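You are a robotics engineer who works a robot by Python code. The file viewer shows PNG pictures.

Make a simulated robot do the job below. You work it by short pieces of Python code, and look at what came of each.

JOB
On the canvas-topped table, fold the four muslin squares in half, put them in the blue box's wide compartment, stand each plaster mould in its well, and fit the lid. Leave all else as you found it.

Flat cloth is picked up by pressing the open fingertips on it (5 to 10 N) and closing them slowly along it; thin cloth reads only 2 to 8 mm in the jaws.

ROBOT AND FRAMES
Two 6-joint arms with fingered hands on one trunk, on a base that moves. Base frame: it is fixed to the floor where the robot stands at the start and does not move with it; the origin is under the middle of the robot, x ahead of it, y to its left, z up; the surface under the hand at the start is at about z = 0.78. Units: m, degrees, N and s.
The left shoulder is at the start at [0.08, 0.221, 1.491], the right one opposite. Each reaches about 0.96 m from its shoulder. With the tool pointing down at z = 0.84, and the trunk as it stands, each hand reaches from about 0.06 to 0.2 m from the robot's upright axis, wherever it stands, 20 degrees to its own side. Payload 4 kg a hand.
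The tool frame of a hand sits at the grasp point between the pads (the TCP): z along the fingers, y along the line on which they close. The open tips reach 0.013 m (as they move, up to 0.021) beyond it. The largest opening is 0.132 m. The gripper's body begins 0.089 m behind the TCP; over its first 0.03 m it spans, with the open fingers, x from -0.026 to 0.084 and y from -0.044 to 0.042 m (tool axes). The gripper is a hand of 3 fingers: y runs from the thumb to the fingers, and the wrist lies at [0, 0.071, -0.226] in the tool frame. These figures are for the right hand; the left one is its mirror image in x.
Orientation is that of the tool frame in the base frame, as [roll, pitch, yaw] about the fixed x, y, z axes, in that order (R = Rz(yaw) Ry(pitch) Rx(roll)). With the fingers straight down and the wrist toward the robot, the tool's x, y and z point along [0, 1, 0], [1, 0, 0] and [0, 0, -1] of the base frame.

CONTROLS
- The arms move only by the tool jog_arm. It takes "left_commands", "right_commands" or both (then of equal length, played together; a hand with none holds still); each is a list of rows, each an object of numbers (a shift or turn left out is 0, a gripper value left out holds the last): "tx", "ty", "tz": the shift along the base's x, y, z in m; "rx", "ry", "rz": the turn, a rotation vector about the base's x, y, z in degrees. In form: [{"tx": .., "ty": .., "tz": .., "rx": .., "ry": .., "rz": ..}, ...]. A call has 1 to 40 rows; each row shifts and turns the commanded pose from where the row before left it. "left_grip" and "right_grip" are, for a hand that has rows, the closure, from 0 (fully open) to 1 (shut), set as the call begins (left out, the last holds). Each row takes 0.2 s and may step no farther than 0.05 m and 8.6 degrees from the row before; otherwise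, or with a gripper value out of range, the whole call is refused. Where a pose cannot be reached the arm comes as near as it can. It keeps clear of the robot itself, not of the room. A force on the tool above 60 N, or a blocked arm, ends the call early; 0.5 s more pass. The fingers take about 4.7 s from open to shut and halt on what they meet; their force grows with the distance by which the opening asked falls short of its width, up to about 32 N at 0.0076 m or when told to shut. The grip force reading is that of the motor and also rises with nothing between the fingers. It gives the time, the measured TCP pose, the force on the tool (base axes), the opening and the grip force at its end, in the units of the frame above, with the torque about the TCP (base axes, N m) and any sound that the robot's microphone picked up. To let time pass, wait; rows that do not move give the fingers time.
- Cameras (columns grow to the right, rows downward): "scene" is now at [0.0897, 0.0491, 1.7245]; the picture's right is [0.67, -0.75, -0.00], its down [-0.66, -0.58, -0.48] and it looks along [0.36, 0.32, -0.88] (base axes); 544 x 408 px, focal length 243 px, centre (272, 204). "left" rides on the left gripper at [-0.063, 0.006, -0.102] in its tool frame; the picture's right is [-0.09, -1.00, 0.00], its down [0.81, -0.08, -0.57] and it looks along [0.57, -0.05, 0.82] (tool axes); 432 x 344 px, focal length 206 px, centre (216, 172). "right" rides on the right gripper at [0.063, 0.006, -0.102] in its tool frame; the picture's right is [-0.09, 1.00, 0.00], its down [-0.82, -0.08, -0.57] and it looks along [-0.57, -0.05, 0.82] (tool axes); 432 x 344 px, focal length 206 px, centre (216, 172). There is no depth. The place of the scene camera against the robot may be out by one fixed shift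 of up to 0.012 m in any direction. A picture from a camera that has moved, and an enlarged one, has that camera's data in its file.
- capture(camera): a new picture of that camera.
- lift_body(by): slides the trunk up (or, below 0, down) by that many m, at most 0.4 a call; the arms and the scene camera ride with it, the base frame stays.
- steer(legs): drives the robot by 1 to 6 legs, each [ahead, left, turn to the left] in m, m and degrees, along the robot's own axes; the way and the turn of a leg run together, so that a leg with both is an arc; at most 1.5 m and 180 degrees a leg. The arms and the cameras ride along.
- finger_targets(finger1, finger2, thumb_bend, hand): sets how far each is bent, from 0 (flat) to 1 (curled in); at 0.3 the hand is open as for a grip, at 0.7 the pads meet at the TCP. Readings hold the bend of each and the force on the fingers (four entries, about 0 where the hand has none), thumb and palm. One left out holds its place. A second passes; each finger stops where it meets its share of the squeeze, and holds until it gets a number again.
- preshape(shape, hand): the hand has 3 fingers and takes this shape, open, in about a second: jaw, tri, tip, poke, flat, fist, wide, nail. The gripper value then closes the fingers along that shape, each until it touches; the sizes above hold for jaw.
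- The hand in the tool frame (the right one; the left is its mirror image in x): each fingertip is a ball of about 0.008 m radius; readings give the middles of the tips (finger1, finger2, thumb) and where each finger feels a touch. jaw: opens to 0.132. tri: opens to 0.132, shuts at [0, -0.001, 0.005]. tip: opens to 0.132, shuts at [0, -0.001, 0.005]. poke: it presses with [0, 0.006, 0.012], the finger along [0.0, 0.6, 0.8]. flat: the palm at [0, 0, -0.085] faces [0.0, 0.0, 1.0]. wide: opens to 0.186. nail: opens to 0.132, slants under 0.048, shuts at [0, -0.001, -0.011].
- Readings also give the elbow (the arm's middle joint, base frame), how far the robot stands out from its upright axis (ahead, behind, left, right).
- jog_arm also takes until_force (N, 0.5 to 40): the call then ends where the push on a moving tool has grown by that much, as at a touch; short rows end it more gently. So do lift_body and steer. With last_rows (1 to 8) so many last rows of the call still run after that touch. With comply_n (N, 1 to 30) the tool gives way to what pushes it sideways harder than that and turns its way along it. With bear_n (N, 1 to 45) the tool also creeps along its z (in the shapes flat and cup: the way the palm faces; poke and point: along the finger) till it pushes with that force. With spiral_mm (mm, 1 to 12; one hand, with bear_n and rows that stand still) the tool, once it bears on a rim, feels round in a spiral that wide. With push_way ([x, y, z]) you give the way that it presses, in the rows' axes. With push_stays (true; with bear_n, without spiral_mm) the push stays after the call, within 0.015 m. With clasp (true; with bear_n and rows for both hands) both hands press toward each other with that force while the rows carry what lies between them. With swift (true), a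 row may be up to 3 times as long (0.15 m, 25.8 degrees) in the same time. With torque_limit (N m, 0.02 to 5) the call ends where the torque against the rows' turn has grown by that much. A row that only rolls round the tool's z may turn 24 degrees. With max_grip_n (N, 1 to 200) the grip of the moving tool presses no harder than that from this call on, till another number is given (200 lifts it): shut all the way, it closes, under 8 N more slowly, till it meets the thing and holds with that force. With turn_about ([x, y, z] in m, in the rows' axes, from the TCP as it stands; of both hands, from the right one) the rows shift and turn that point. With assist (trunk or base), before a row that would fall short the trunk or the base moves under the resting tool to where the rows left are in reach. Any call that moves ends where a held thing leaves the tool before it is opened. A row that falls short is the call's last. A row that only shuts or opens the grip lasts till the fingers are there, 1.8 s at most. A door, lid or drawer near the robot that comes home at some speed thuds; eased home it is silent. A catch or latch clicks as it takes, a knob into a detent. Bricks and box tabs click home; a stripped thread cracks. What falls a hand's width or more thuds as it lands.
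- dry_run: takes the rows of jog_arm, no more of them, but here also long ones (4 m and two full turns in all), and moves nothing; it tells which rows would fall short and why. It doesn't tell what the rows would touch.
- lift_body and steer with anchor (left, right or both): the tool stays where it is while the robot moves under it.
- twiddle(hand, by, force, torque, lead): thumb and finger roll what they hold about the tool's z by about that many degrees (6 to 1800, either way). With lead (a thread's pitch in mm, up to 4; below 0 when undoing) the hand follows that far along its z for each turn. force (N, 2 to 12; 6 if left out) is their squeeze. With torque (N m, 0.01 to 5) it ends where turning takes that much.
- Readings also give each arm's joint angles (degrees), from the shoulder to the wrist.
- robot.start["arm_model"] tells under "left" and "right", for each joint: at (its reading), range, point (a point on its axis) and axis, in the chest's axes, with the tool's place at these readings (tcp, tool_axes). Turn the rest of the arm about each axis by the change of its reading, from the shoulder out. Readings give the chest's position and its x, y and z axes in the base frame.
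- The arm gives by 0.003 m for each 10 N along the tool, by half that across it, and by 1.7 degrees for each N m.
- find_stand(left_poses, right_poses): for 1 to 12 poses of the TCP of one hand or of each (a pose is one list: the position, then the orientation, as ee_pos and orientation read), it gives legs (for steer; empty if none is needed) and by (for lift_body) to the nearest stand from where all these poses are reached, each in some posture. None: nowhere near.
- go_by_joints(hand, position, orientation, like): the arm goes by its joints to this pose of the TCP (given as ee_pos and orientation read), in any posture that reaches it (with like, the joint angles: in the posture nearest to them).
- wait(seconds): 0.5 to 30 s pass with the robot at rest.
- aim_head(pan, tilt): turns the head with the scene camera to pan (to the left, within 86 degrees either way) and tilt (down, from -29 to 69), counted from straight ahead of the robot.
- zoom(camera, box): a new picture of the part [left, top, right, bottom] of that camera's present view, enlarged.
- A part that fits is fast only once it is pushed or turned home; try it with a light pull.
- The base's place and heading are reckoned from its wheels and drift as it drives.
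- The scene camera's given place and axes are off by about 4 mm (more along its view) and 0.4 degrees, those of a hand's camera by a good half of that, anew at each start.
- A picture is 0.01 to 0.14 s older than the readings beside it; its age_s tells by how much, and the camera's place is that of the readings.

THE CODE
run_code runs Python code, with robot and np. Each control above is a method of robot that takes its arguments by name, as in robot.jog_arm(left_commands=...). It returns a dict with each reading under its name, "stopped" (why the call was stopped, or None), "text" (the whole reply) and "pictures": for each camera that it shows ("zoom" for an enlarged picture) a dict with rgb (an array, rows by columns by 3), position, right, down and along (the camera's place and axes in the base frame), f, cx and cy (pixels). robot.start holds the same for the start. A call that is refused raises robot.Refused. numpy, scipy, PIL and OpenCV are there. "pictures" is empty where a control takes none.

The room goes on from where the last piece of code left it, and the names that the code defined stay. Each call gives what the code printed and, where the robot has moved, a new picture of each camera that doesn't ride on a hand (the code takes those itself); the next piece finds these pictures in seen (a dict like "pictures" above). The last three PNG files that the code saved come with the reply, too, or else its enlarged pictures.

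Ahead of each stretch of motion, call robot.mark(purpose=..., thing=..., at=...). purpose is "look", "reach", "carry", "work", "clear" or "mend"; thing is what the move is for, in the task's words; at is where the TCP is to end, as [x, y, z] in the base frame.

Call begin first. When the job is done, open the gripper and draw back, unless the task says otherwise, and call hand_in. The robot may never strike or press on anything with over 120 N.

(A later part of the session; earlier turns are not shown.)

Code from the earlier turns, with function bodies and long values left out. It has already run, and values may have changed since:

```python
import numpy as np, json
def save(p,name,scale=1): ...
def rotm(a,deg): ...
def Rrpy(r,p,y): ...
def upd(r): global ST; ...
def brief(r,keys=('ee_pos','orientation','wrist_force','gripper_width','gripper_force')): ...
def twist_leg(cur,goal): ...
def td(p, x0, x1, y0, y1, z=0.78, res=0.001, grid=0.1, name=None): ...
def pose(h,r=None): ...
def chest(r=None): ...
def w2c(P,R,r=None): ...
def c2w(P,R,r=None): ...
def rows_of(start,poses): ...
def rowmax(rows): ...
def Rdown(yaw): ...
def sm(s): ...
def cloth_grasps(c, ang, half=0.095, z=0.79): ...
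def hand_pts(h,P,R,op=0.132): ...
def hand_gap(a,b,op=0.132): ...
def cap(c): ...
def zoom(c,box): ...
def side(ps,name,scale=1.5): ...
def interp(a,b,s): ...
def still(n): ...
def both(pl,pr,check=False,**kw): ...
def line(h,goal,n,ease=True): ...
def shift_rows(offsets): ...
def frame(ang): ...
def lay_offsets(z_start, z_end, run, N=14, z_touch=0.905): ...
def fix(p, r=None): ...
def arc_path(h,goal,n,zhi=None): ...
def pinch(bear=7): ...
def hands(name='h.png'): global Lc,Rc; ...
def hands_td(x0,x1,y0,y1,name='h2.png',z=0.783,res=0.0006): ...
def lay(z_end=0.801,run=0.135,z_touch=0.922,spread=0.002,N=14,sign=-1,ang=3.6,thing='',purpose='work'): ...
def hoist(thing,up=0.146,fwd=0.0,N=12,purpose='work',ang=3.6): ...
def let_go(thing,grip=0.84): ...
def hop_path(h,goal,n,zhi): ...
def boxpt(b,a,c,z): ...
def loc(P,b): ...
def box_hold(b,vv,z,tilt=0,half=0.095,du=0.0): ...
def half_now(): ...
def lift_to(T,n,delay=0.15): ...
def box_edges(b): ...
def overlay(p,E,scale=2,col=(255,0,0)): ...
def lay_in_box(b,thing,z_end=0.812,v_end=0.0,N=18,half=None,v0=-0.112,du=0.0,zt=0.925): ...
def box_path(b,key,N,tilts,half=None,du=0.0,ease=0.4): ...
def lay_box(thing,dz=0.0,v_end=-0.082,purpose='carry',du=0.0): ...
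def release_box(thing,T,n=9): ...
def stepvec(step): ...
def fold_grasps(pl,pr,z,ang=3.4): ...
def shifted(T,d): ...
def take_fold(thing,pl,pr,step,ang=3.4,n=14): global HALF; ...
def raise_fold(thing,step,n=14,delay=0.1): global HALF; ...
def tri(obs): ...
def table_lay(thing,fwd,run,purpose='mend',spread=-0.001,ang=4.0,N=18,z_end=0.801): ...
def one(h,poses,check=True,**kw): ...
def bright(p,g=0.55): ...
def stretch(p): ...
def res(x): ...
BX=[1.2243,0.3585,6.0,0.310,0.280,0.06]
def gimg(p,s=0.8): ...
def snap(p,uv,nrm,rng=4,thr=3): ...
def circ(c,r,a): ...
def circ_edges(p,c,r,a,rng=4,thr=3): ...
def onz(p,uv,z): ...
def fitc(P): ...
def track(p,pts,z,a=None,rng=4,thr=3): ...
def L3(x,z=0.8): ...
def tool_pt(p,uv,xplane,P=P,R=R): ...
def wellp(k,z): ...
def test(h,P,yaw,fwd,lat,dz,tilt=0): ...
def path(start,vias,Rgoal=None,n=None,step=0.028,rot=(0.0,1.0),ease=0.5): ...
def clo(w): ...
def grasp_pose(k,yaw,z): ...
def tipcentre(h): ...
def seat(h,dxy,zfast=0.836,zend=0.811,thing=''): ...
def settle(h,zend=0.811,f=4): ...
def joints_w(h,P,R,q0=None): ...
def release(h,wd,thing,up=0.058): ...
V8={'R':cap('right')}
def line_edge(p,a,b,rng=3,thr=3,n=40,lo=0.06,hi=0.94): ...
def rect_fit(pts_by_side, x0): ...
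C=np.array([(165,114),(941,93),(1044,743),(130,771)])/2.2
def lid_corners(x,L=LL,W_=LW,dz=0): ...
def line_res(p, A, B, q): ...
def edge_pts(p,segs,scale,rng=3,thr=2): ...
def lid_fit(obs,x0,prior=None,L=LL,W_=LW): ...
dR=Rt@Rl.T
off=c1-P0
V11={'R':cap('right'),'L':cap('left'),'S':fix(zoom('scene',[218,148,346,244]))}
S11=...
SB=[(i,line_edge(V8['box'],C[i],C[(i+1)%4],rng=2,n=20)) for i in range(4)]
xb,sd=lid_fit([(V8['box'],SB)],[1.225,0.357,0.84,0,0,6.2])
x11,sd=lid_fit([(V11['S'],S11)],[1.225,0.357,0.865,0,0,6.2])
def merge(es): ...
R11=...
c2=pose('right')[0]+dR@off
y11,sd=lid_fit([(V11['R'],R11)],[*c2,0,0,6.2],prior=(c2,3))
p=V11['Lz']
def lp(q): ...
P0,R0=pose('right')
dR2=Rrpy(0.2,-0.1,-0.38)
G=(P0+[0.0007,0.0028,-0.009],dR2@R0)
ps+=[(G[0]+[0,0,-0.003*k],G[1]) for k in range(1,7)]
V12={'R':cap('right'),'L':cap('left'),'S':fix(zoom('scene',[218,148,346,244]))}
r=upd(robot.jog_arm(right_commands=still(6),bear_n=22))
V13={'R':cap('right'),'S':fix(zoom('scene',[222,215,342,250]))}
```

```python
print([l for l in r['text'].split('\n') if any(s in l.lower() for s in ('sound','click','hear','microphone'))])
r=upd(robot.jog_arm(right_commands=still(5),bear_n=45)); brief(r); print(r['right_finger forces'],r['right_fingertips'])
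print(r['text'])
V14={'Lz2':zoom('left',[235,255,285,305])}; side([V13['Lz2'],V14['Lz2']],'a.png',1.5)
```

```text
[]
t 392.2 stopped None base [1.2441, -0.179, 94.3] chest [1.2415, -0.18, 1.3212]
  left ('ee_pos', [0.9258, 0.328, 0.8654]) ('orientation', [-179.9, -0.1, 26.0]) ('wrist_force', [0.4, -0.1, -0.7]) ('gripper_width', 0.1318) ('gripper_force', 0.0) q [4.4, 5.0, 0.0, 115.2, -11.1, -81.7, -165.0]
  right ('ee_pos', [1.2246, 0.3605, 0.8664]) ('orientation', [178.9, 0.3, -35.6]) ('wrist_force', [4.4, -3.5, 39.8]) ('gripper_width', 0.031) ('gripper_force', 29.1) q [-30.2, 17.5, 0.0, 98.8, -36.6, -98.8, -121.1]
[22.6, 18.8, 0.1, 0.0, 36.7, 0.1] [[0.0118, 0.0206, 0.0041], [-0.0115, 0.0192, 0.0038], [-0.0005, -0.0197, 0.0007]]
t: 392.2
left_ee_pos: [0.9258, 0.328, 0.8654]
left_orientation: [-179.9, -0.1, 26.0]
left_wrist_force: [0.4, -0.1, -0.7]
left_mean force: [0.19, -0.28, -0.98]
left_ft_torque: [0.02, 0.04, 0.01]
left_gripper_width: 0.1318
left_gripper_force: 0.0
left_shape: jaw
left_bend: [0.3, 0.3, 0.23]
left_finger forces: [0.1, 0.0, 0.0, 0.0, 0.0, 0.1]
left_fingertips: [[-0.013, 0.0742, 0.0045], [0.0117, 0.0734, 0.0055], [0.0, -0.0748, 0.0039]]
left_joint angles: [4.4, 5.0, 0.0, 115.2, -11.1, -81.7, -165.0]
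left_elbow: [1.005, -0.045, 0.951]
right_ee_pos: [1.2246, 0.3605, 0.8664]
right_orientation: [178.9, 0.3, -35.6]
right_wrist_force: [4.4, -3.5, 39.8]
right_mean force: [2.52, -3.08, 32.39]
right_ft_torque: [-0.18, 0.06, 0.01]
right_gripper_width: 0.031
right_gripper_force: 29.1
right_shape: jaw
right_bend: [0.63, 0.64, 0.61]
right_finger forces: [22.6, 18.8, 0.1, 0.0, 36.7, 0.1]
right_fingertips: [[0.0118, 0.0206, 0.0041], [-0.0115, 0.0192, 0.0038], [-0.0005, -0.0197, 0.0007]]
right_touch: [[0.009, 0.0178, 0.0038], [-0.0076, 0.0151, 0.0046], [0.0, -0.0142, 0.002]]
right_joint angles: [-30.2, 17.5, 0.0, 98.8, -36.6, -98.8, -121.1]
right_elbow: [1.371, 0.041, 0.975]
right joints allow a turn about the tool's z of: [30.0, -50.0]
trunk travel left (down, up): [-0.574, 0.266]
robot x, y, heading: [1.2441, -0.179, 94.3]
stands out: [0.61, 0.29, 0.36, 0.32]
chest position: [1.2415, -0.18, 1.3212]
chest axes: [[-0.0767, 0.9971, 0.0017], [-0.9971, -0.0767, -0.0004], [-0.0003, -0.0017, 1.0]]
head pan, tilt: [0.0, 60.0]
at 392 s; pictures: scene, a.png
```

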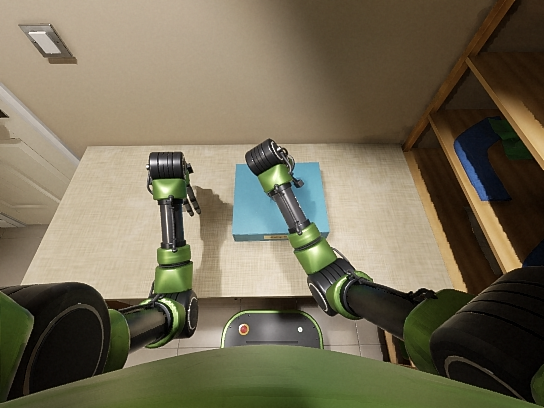

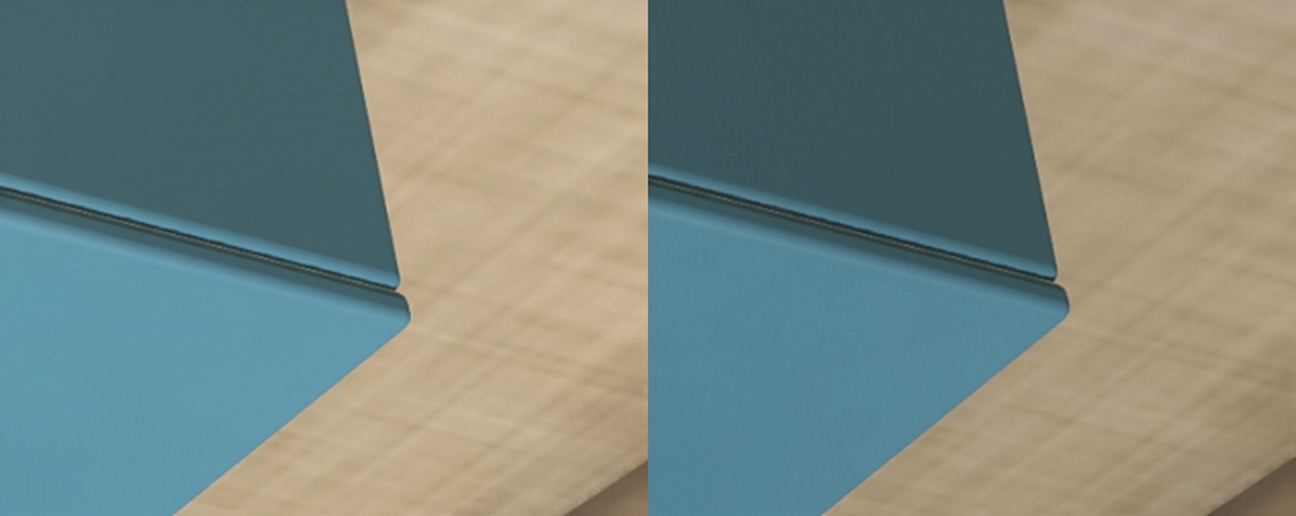

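```python
robot.mark(purpose='clear',thing='lid',at=[1.50,0.27,0.95])
r=upd(robot.wait(seconds=0.5)); brief(r); print(r.get('right_mean force'))
```

```text
t 392.8 stopped None base [1.2442, -0.179, 94.3] chest [1.2417, -0.1801, 1.3211]
  left ('ee_pos', [0.926, 0.3281, 0.8656]) ('orientation', [-179.9, -0.1, 26.0]) ('wrist_force', [0.1, -0.4, -0.9]) ('gripper_width', 0.1318) ('gripper_force', 0.1) q [4.4, 5.1, 0.0, 115.2, -11.1, -81.7, -165.0]
  right ('ee_pos', [1.2246, 0.3605, 0.8663]) ('orientation', [178.9, 0.3, -35.7]) ('wrist_force', [4.9, -3.7, 39.5]) ('gripper_width', 0.0311) ('gripper_force', 29.8) q [-30.3, 17.6, 0.0, 98.7, -36.6, -98.8, -121.1]
[4.49, -3.59, 39.62]
at 393 s; pictures: scene
```

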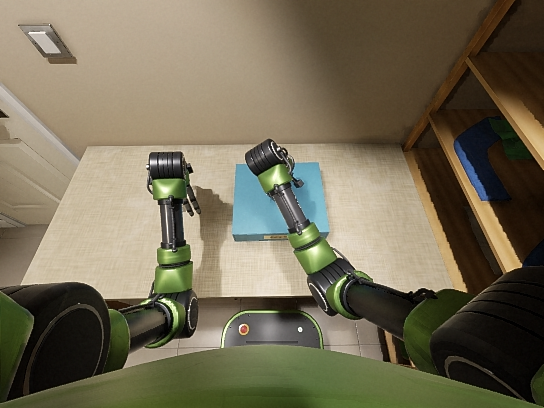

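```python
r=upd(robot.jog_arm(right_commands=[dict(tz=0.002),dict(tz=0.002)])); brief(r)
F=r['right_wrist_force'][2]
if F>8:
    k=(39.5-F)/0.004
    dz=min(0.012,(F-3)/max(k,2000)); print(k,dz)
    r=upd(robot.jog_arm(right_commands=[dict(tz=dz/2),dict(tz=dz/2)])); brief(r)
```

```text
t 393.4 stopped None base [1.2441, -0.179, 94.3] chest [1.2412, -0.1792, 1.3209]
  left ('ee_pos', [0.9255, 0.3286, 0.8653]) ('orientation', [180.0, -0.1, 26.0]) ('wrist_force', [0.3, -0.1, -1.2]) ('gripper_width', 0.1318) ('gripper_force', 0.0) q [4.4, 5.1, 0.0, 115.2, -11.1, -81.8, -165.0]
  right ('ee_pos', [1.2247, 0.3605, 0.8666]) ('orientation', [178.8, 0.2, -35.6]) ('wrist_force', [2.3, -3.3, 32.5]) ('gripper_width', 0.031) ('gripper_force', 30.1) q [-30.2, 17.6, 0.0, 98.9, -36.6, -99.0, -121.3]
1750.0 0.012
t 394.1 stopped None base [1.2441, -0.179, 94.3] chest [1.241, -0.1761, 1.3206]
  left ('ee_pos', [0.9255, 0.3304, 0.8649]) ('orientation', [179.9, -0.1, 26.0]) ('wrist_force', [0.3, -0.2, -0.7]) ('gripper_width', 0.1318) ('gripper_force', 0.1) q [4.4, 5.1, 0.0, 115.4, -11.0, -81.9, -165.0]
  right ('ee_pos', [1.2246, 0.3604, 0.8677]) ('orientation', [178.6, -0.3, -35.7]) ('wrist_force', [2.1, -1.2, 10.4]) ('gripper_width', 0.0305) ('gripper_force', 29.7) q [-30.4, 17.7, 0.0, 99.2, -36.7, -99.7, -121.6]
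at 394 s; pictures: scene
```

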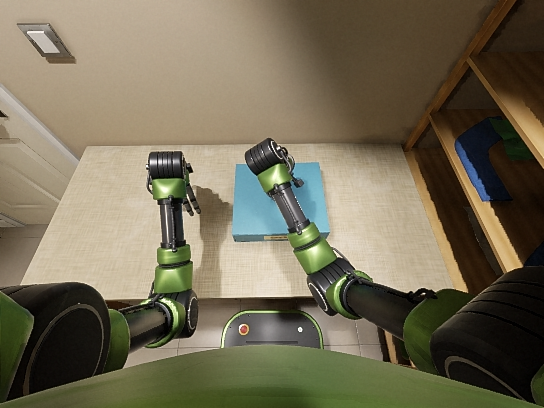

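```python
r=upd(robot.jog_arm(right_commands=[dict(tz=0.003),dict(tz=0.002),dict(tz=0.0),dict(tz=0.002)],right_grip=clo(0.055))); brief(r); print(r['right_finger forces'])
P0=pose('right')[0]; Q0=pose('left')[0]
n=13
pr=path(pose('right'),[P0+[0.002,-0.002,0.04],P0+[0.08,-0.025,0.068],[1.53,0.29,0.95]],Rdown(-45),n=n,rot=(0.3,1.0))
pl=path(pose('left'),[[0.915,0.31,0.90],[0.90,0.27,0.94]],Rdown(36),n=n)
r=both(pl,pr,check=True,right_grip=0.0,max_grip_n=200); brief(r)
hands('h.png')
VF=fix(zoom('scene',[218,148,346,244])); save(VF,'b.png',2.2)
```

```text
t 395.4 stopped None base [1.2441, -0.179, 94.3] chest [1.2407, -0.175, 1.3209]
  left ('ee_pos', [0.9253, 0.3302, 0.8647]) ('orientation', [179.9, -0.1, 26.0]) ('wrist_force', [0.7, -0.4, -1.1]) ('gripper_width', 0.1318) ('gripper_force', 0.1) q [4.4, 5.0, 0.0, 115.6, -11.0, -81.9, -165.0]
  right ('ee_pos', [1.2246, 0.3593, 0.8685]) ('orientation', [178.6, -0.4, -35.6]) ('wrist_force', [0.1, -0.5, -0.8]) ('gripper_width', 0.0544) ('gripper_force', 0.1) q [-30.5, 17.5, 0.0, 99.6, -36.9, -100.0, -121.8]
[0.1, 0.0, 0.1, 0.1, 0.0, 0.0]
t 399.2 stopped None base [1.2441, -0.179, 94.3] chest [1.2417, -0.1756, 1.3209]
  left ('ee_pos', [0.9013, 0.27, 0.9396]) ('orientation', [180.0, -0.2, 35.9]) ('wrist_force', [0.4, 0.3, -1.8]) ('gripper_width', 0.1318) ('gripper_force', 0.1) q [8.3, 4.2, 0.0, 131.0, -14.7, -97.2, -163.5]
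  right ('ee_pos', [1.5305, 0.29, 0.9505]) ('orientation', [179.7, 0.1, -45.1]) ('wrist_force', [-0.6, -0.1, -0.5]) ('gripper_width', 0.1318) ('gripper_force', 0.0) q [9.0, 3.8, 0.0, 134.0, -25.3, -104.0, -153.1]
at 399 s; pictures: scene, h.png, b.png
```

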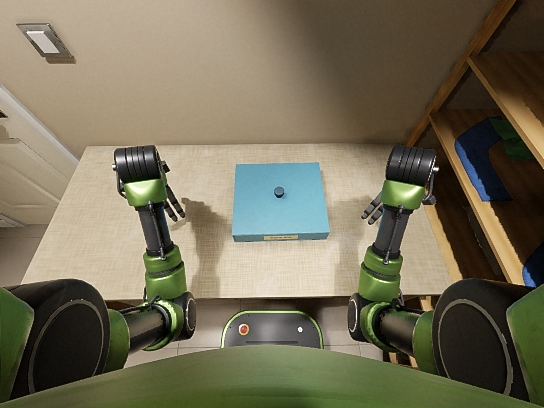

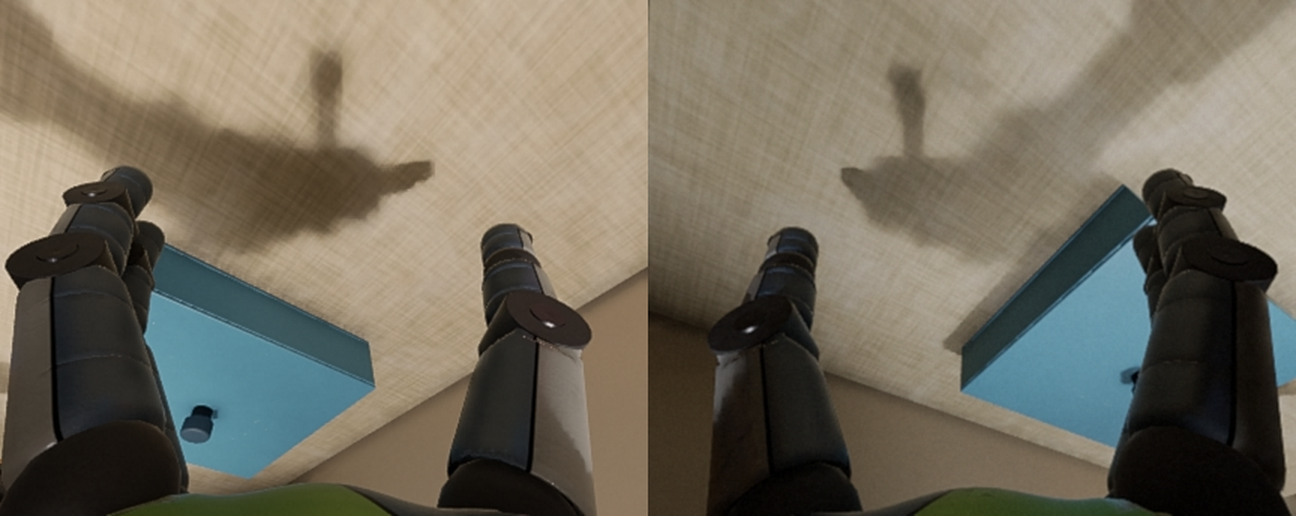

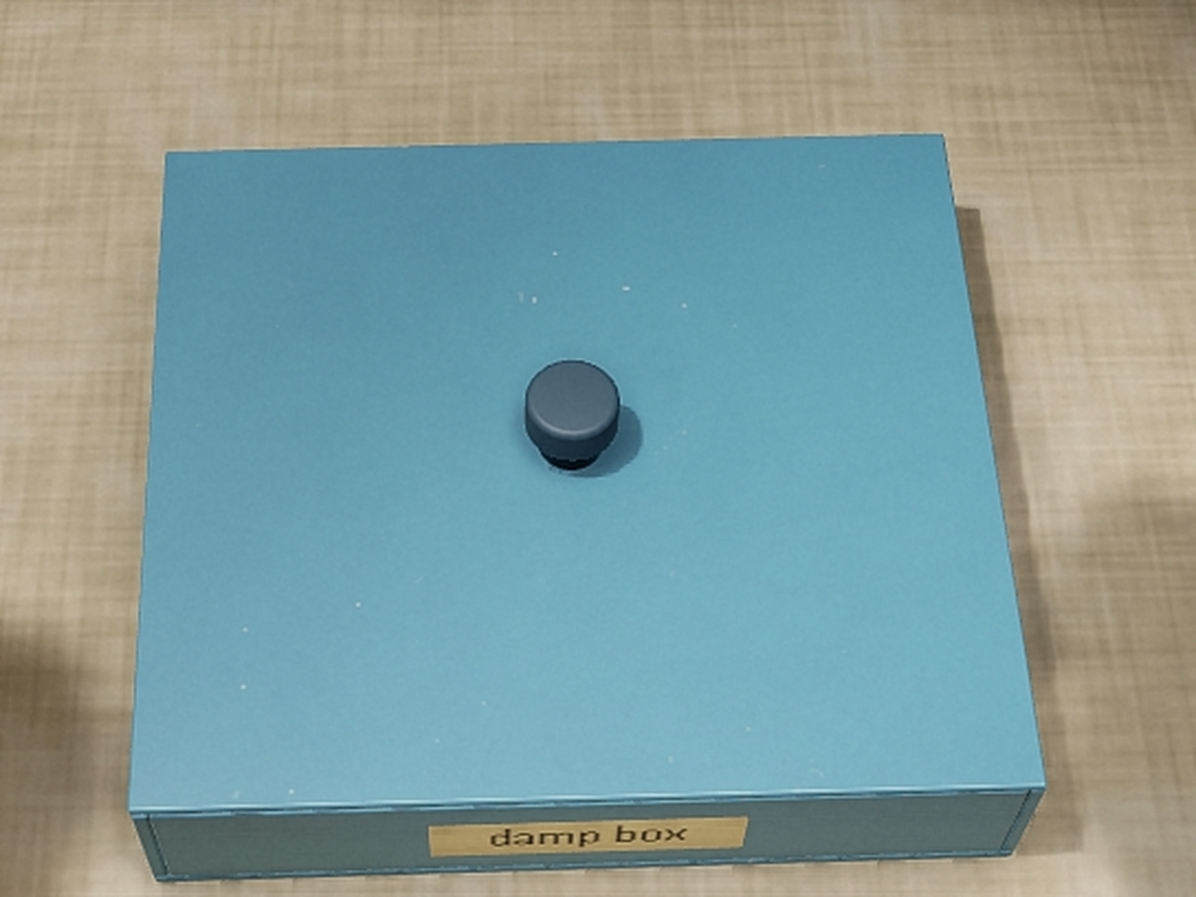

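```python
side([zoom('left',[100,160,260,290]),zoom('right',[195,115,345,275])],'a.png',2)
SF=edge_pts(VF,[(0,(166,153),(943,134)),(1,(943,134),(1045,782)),(2,(1045,785),(129,811)),(3,(129,808),(166,153))],2.2,rng=2)
print('lid',lid_fit([(VF,SF)],[1.225,0.357,0.843,0,0,6.2]),'box',xb)
```

```text
lid (array([ 1.225 ,  0.3564,  0.8446,  0.3833, -0.0489,  6.0777]), 0.1) box [ 1.2252  0.356   0.8409  0.39   -0.0327  6.2338]
at 399 s; pictures: a.png
```

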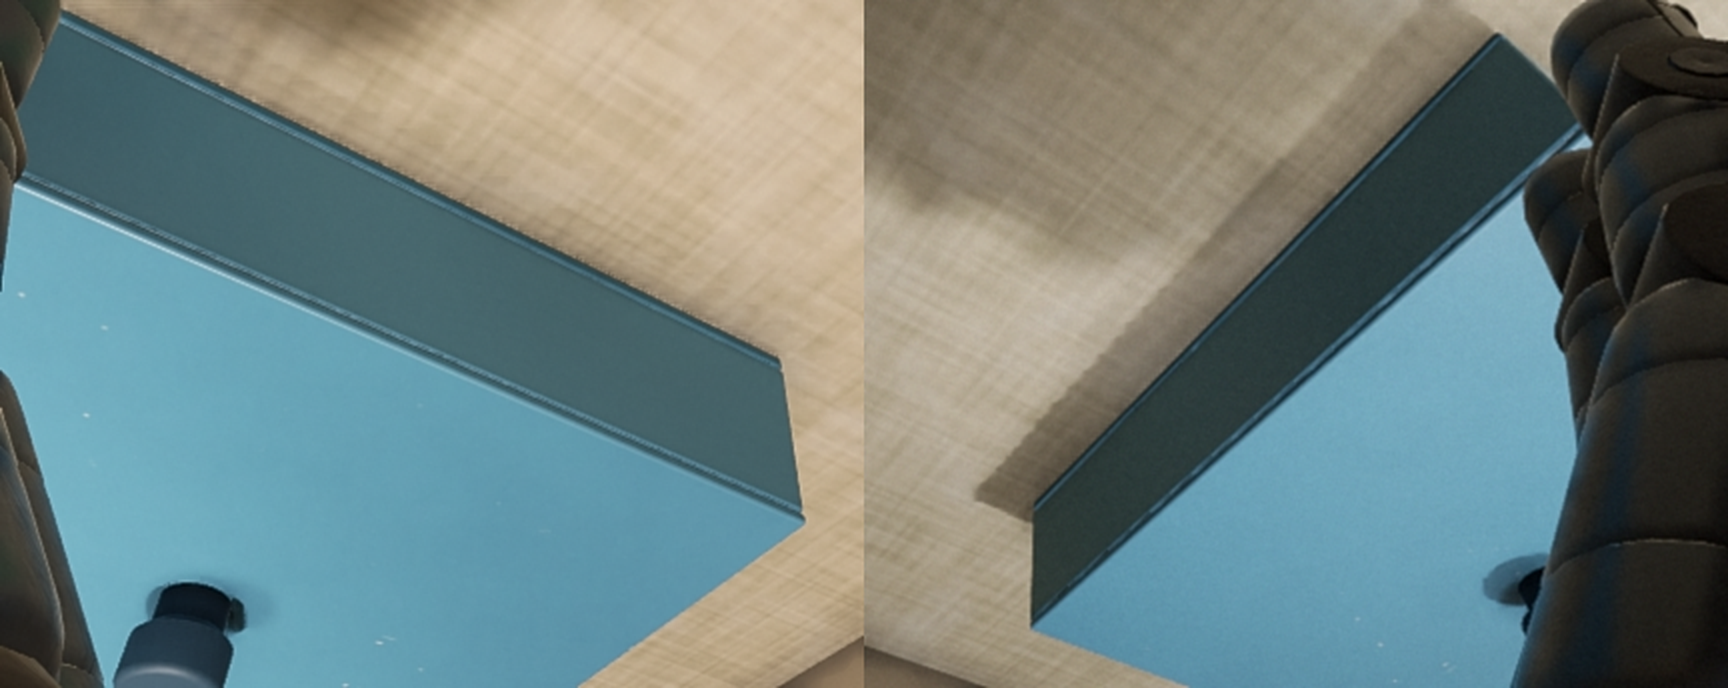

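Request:
hand_in()

```text
Handed in.
```

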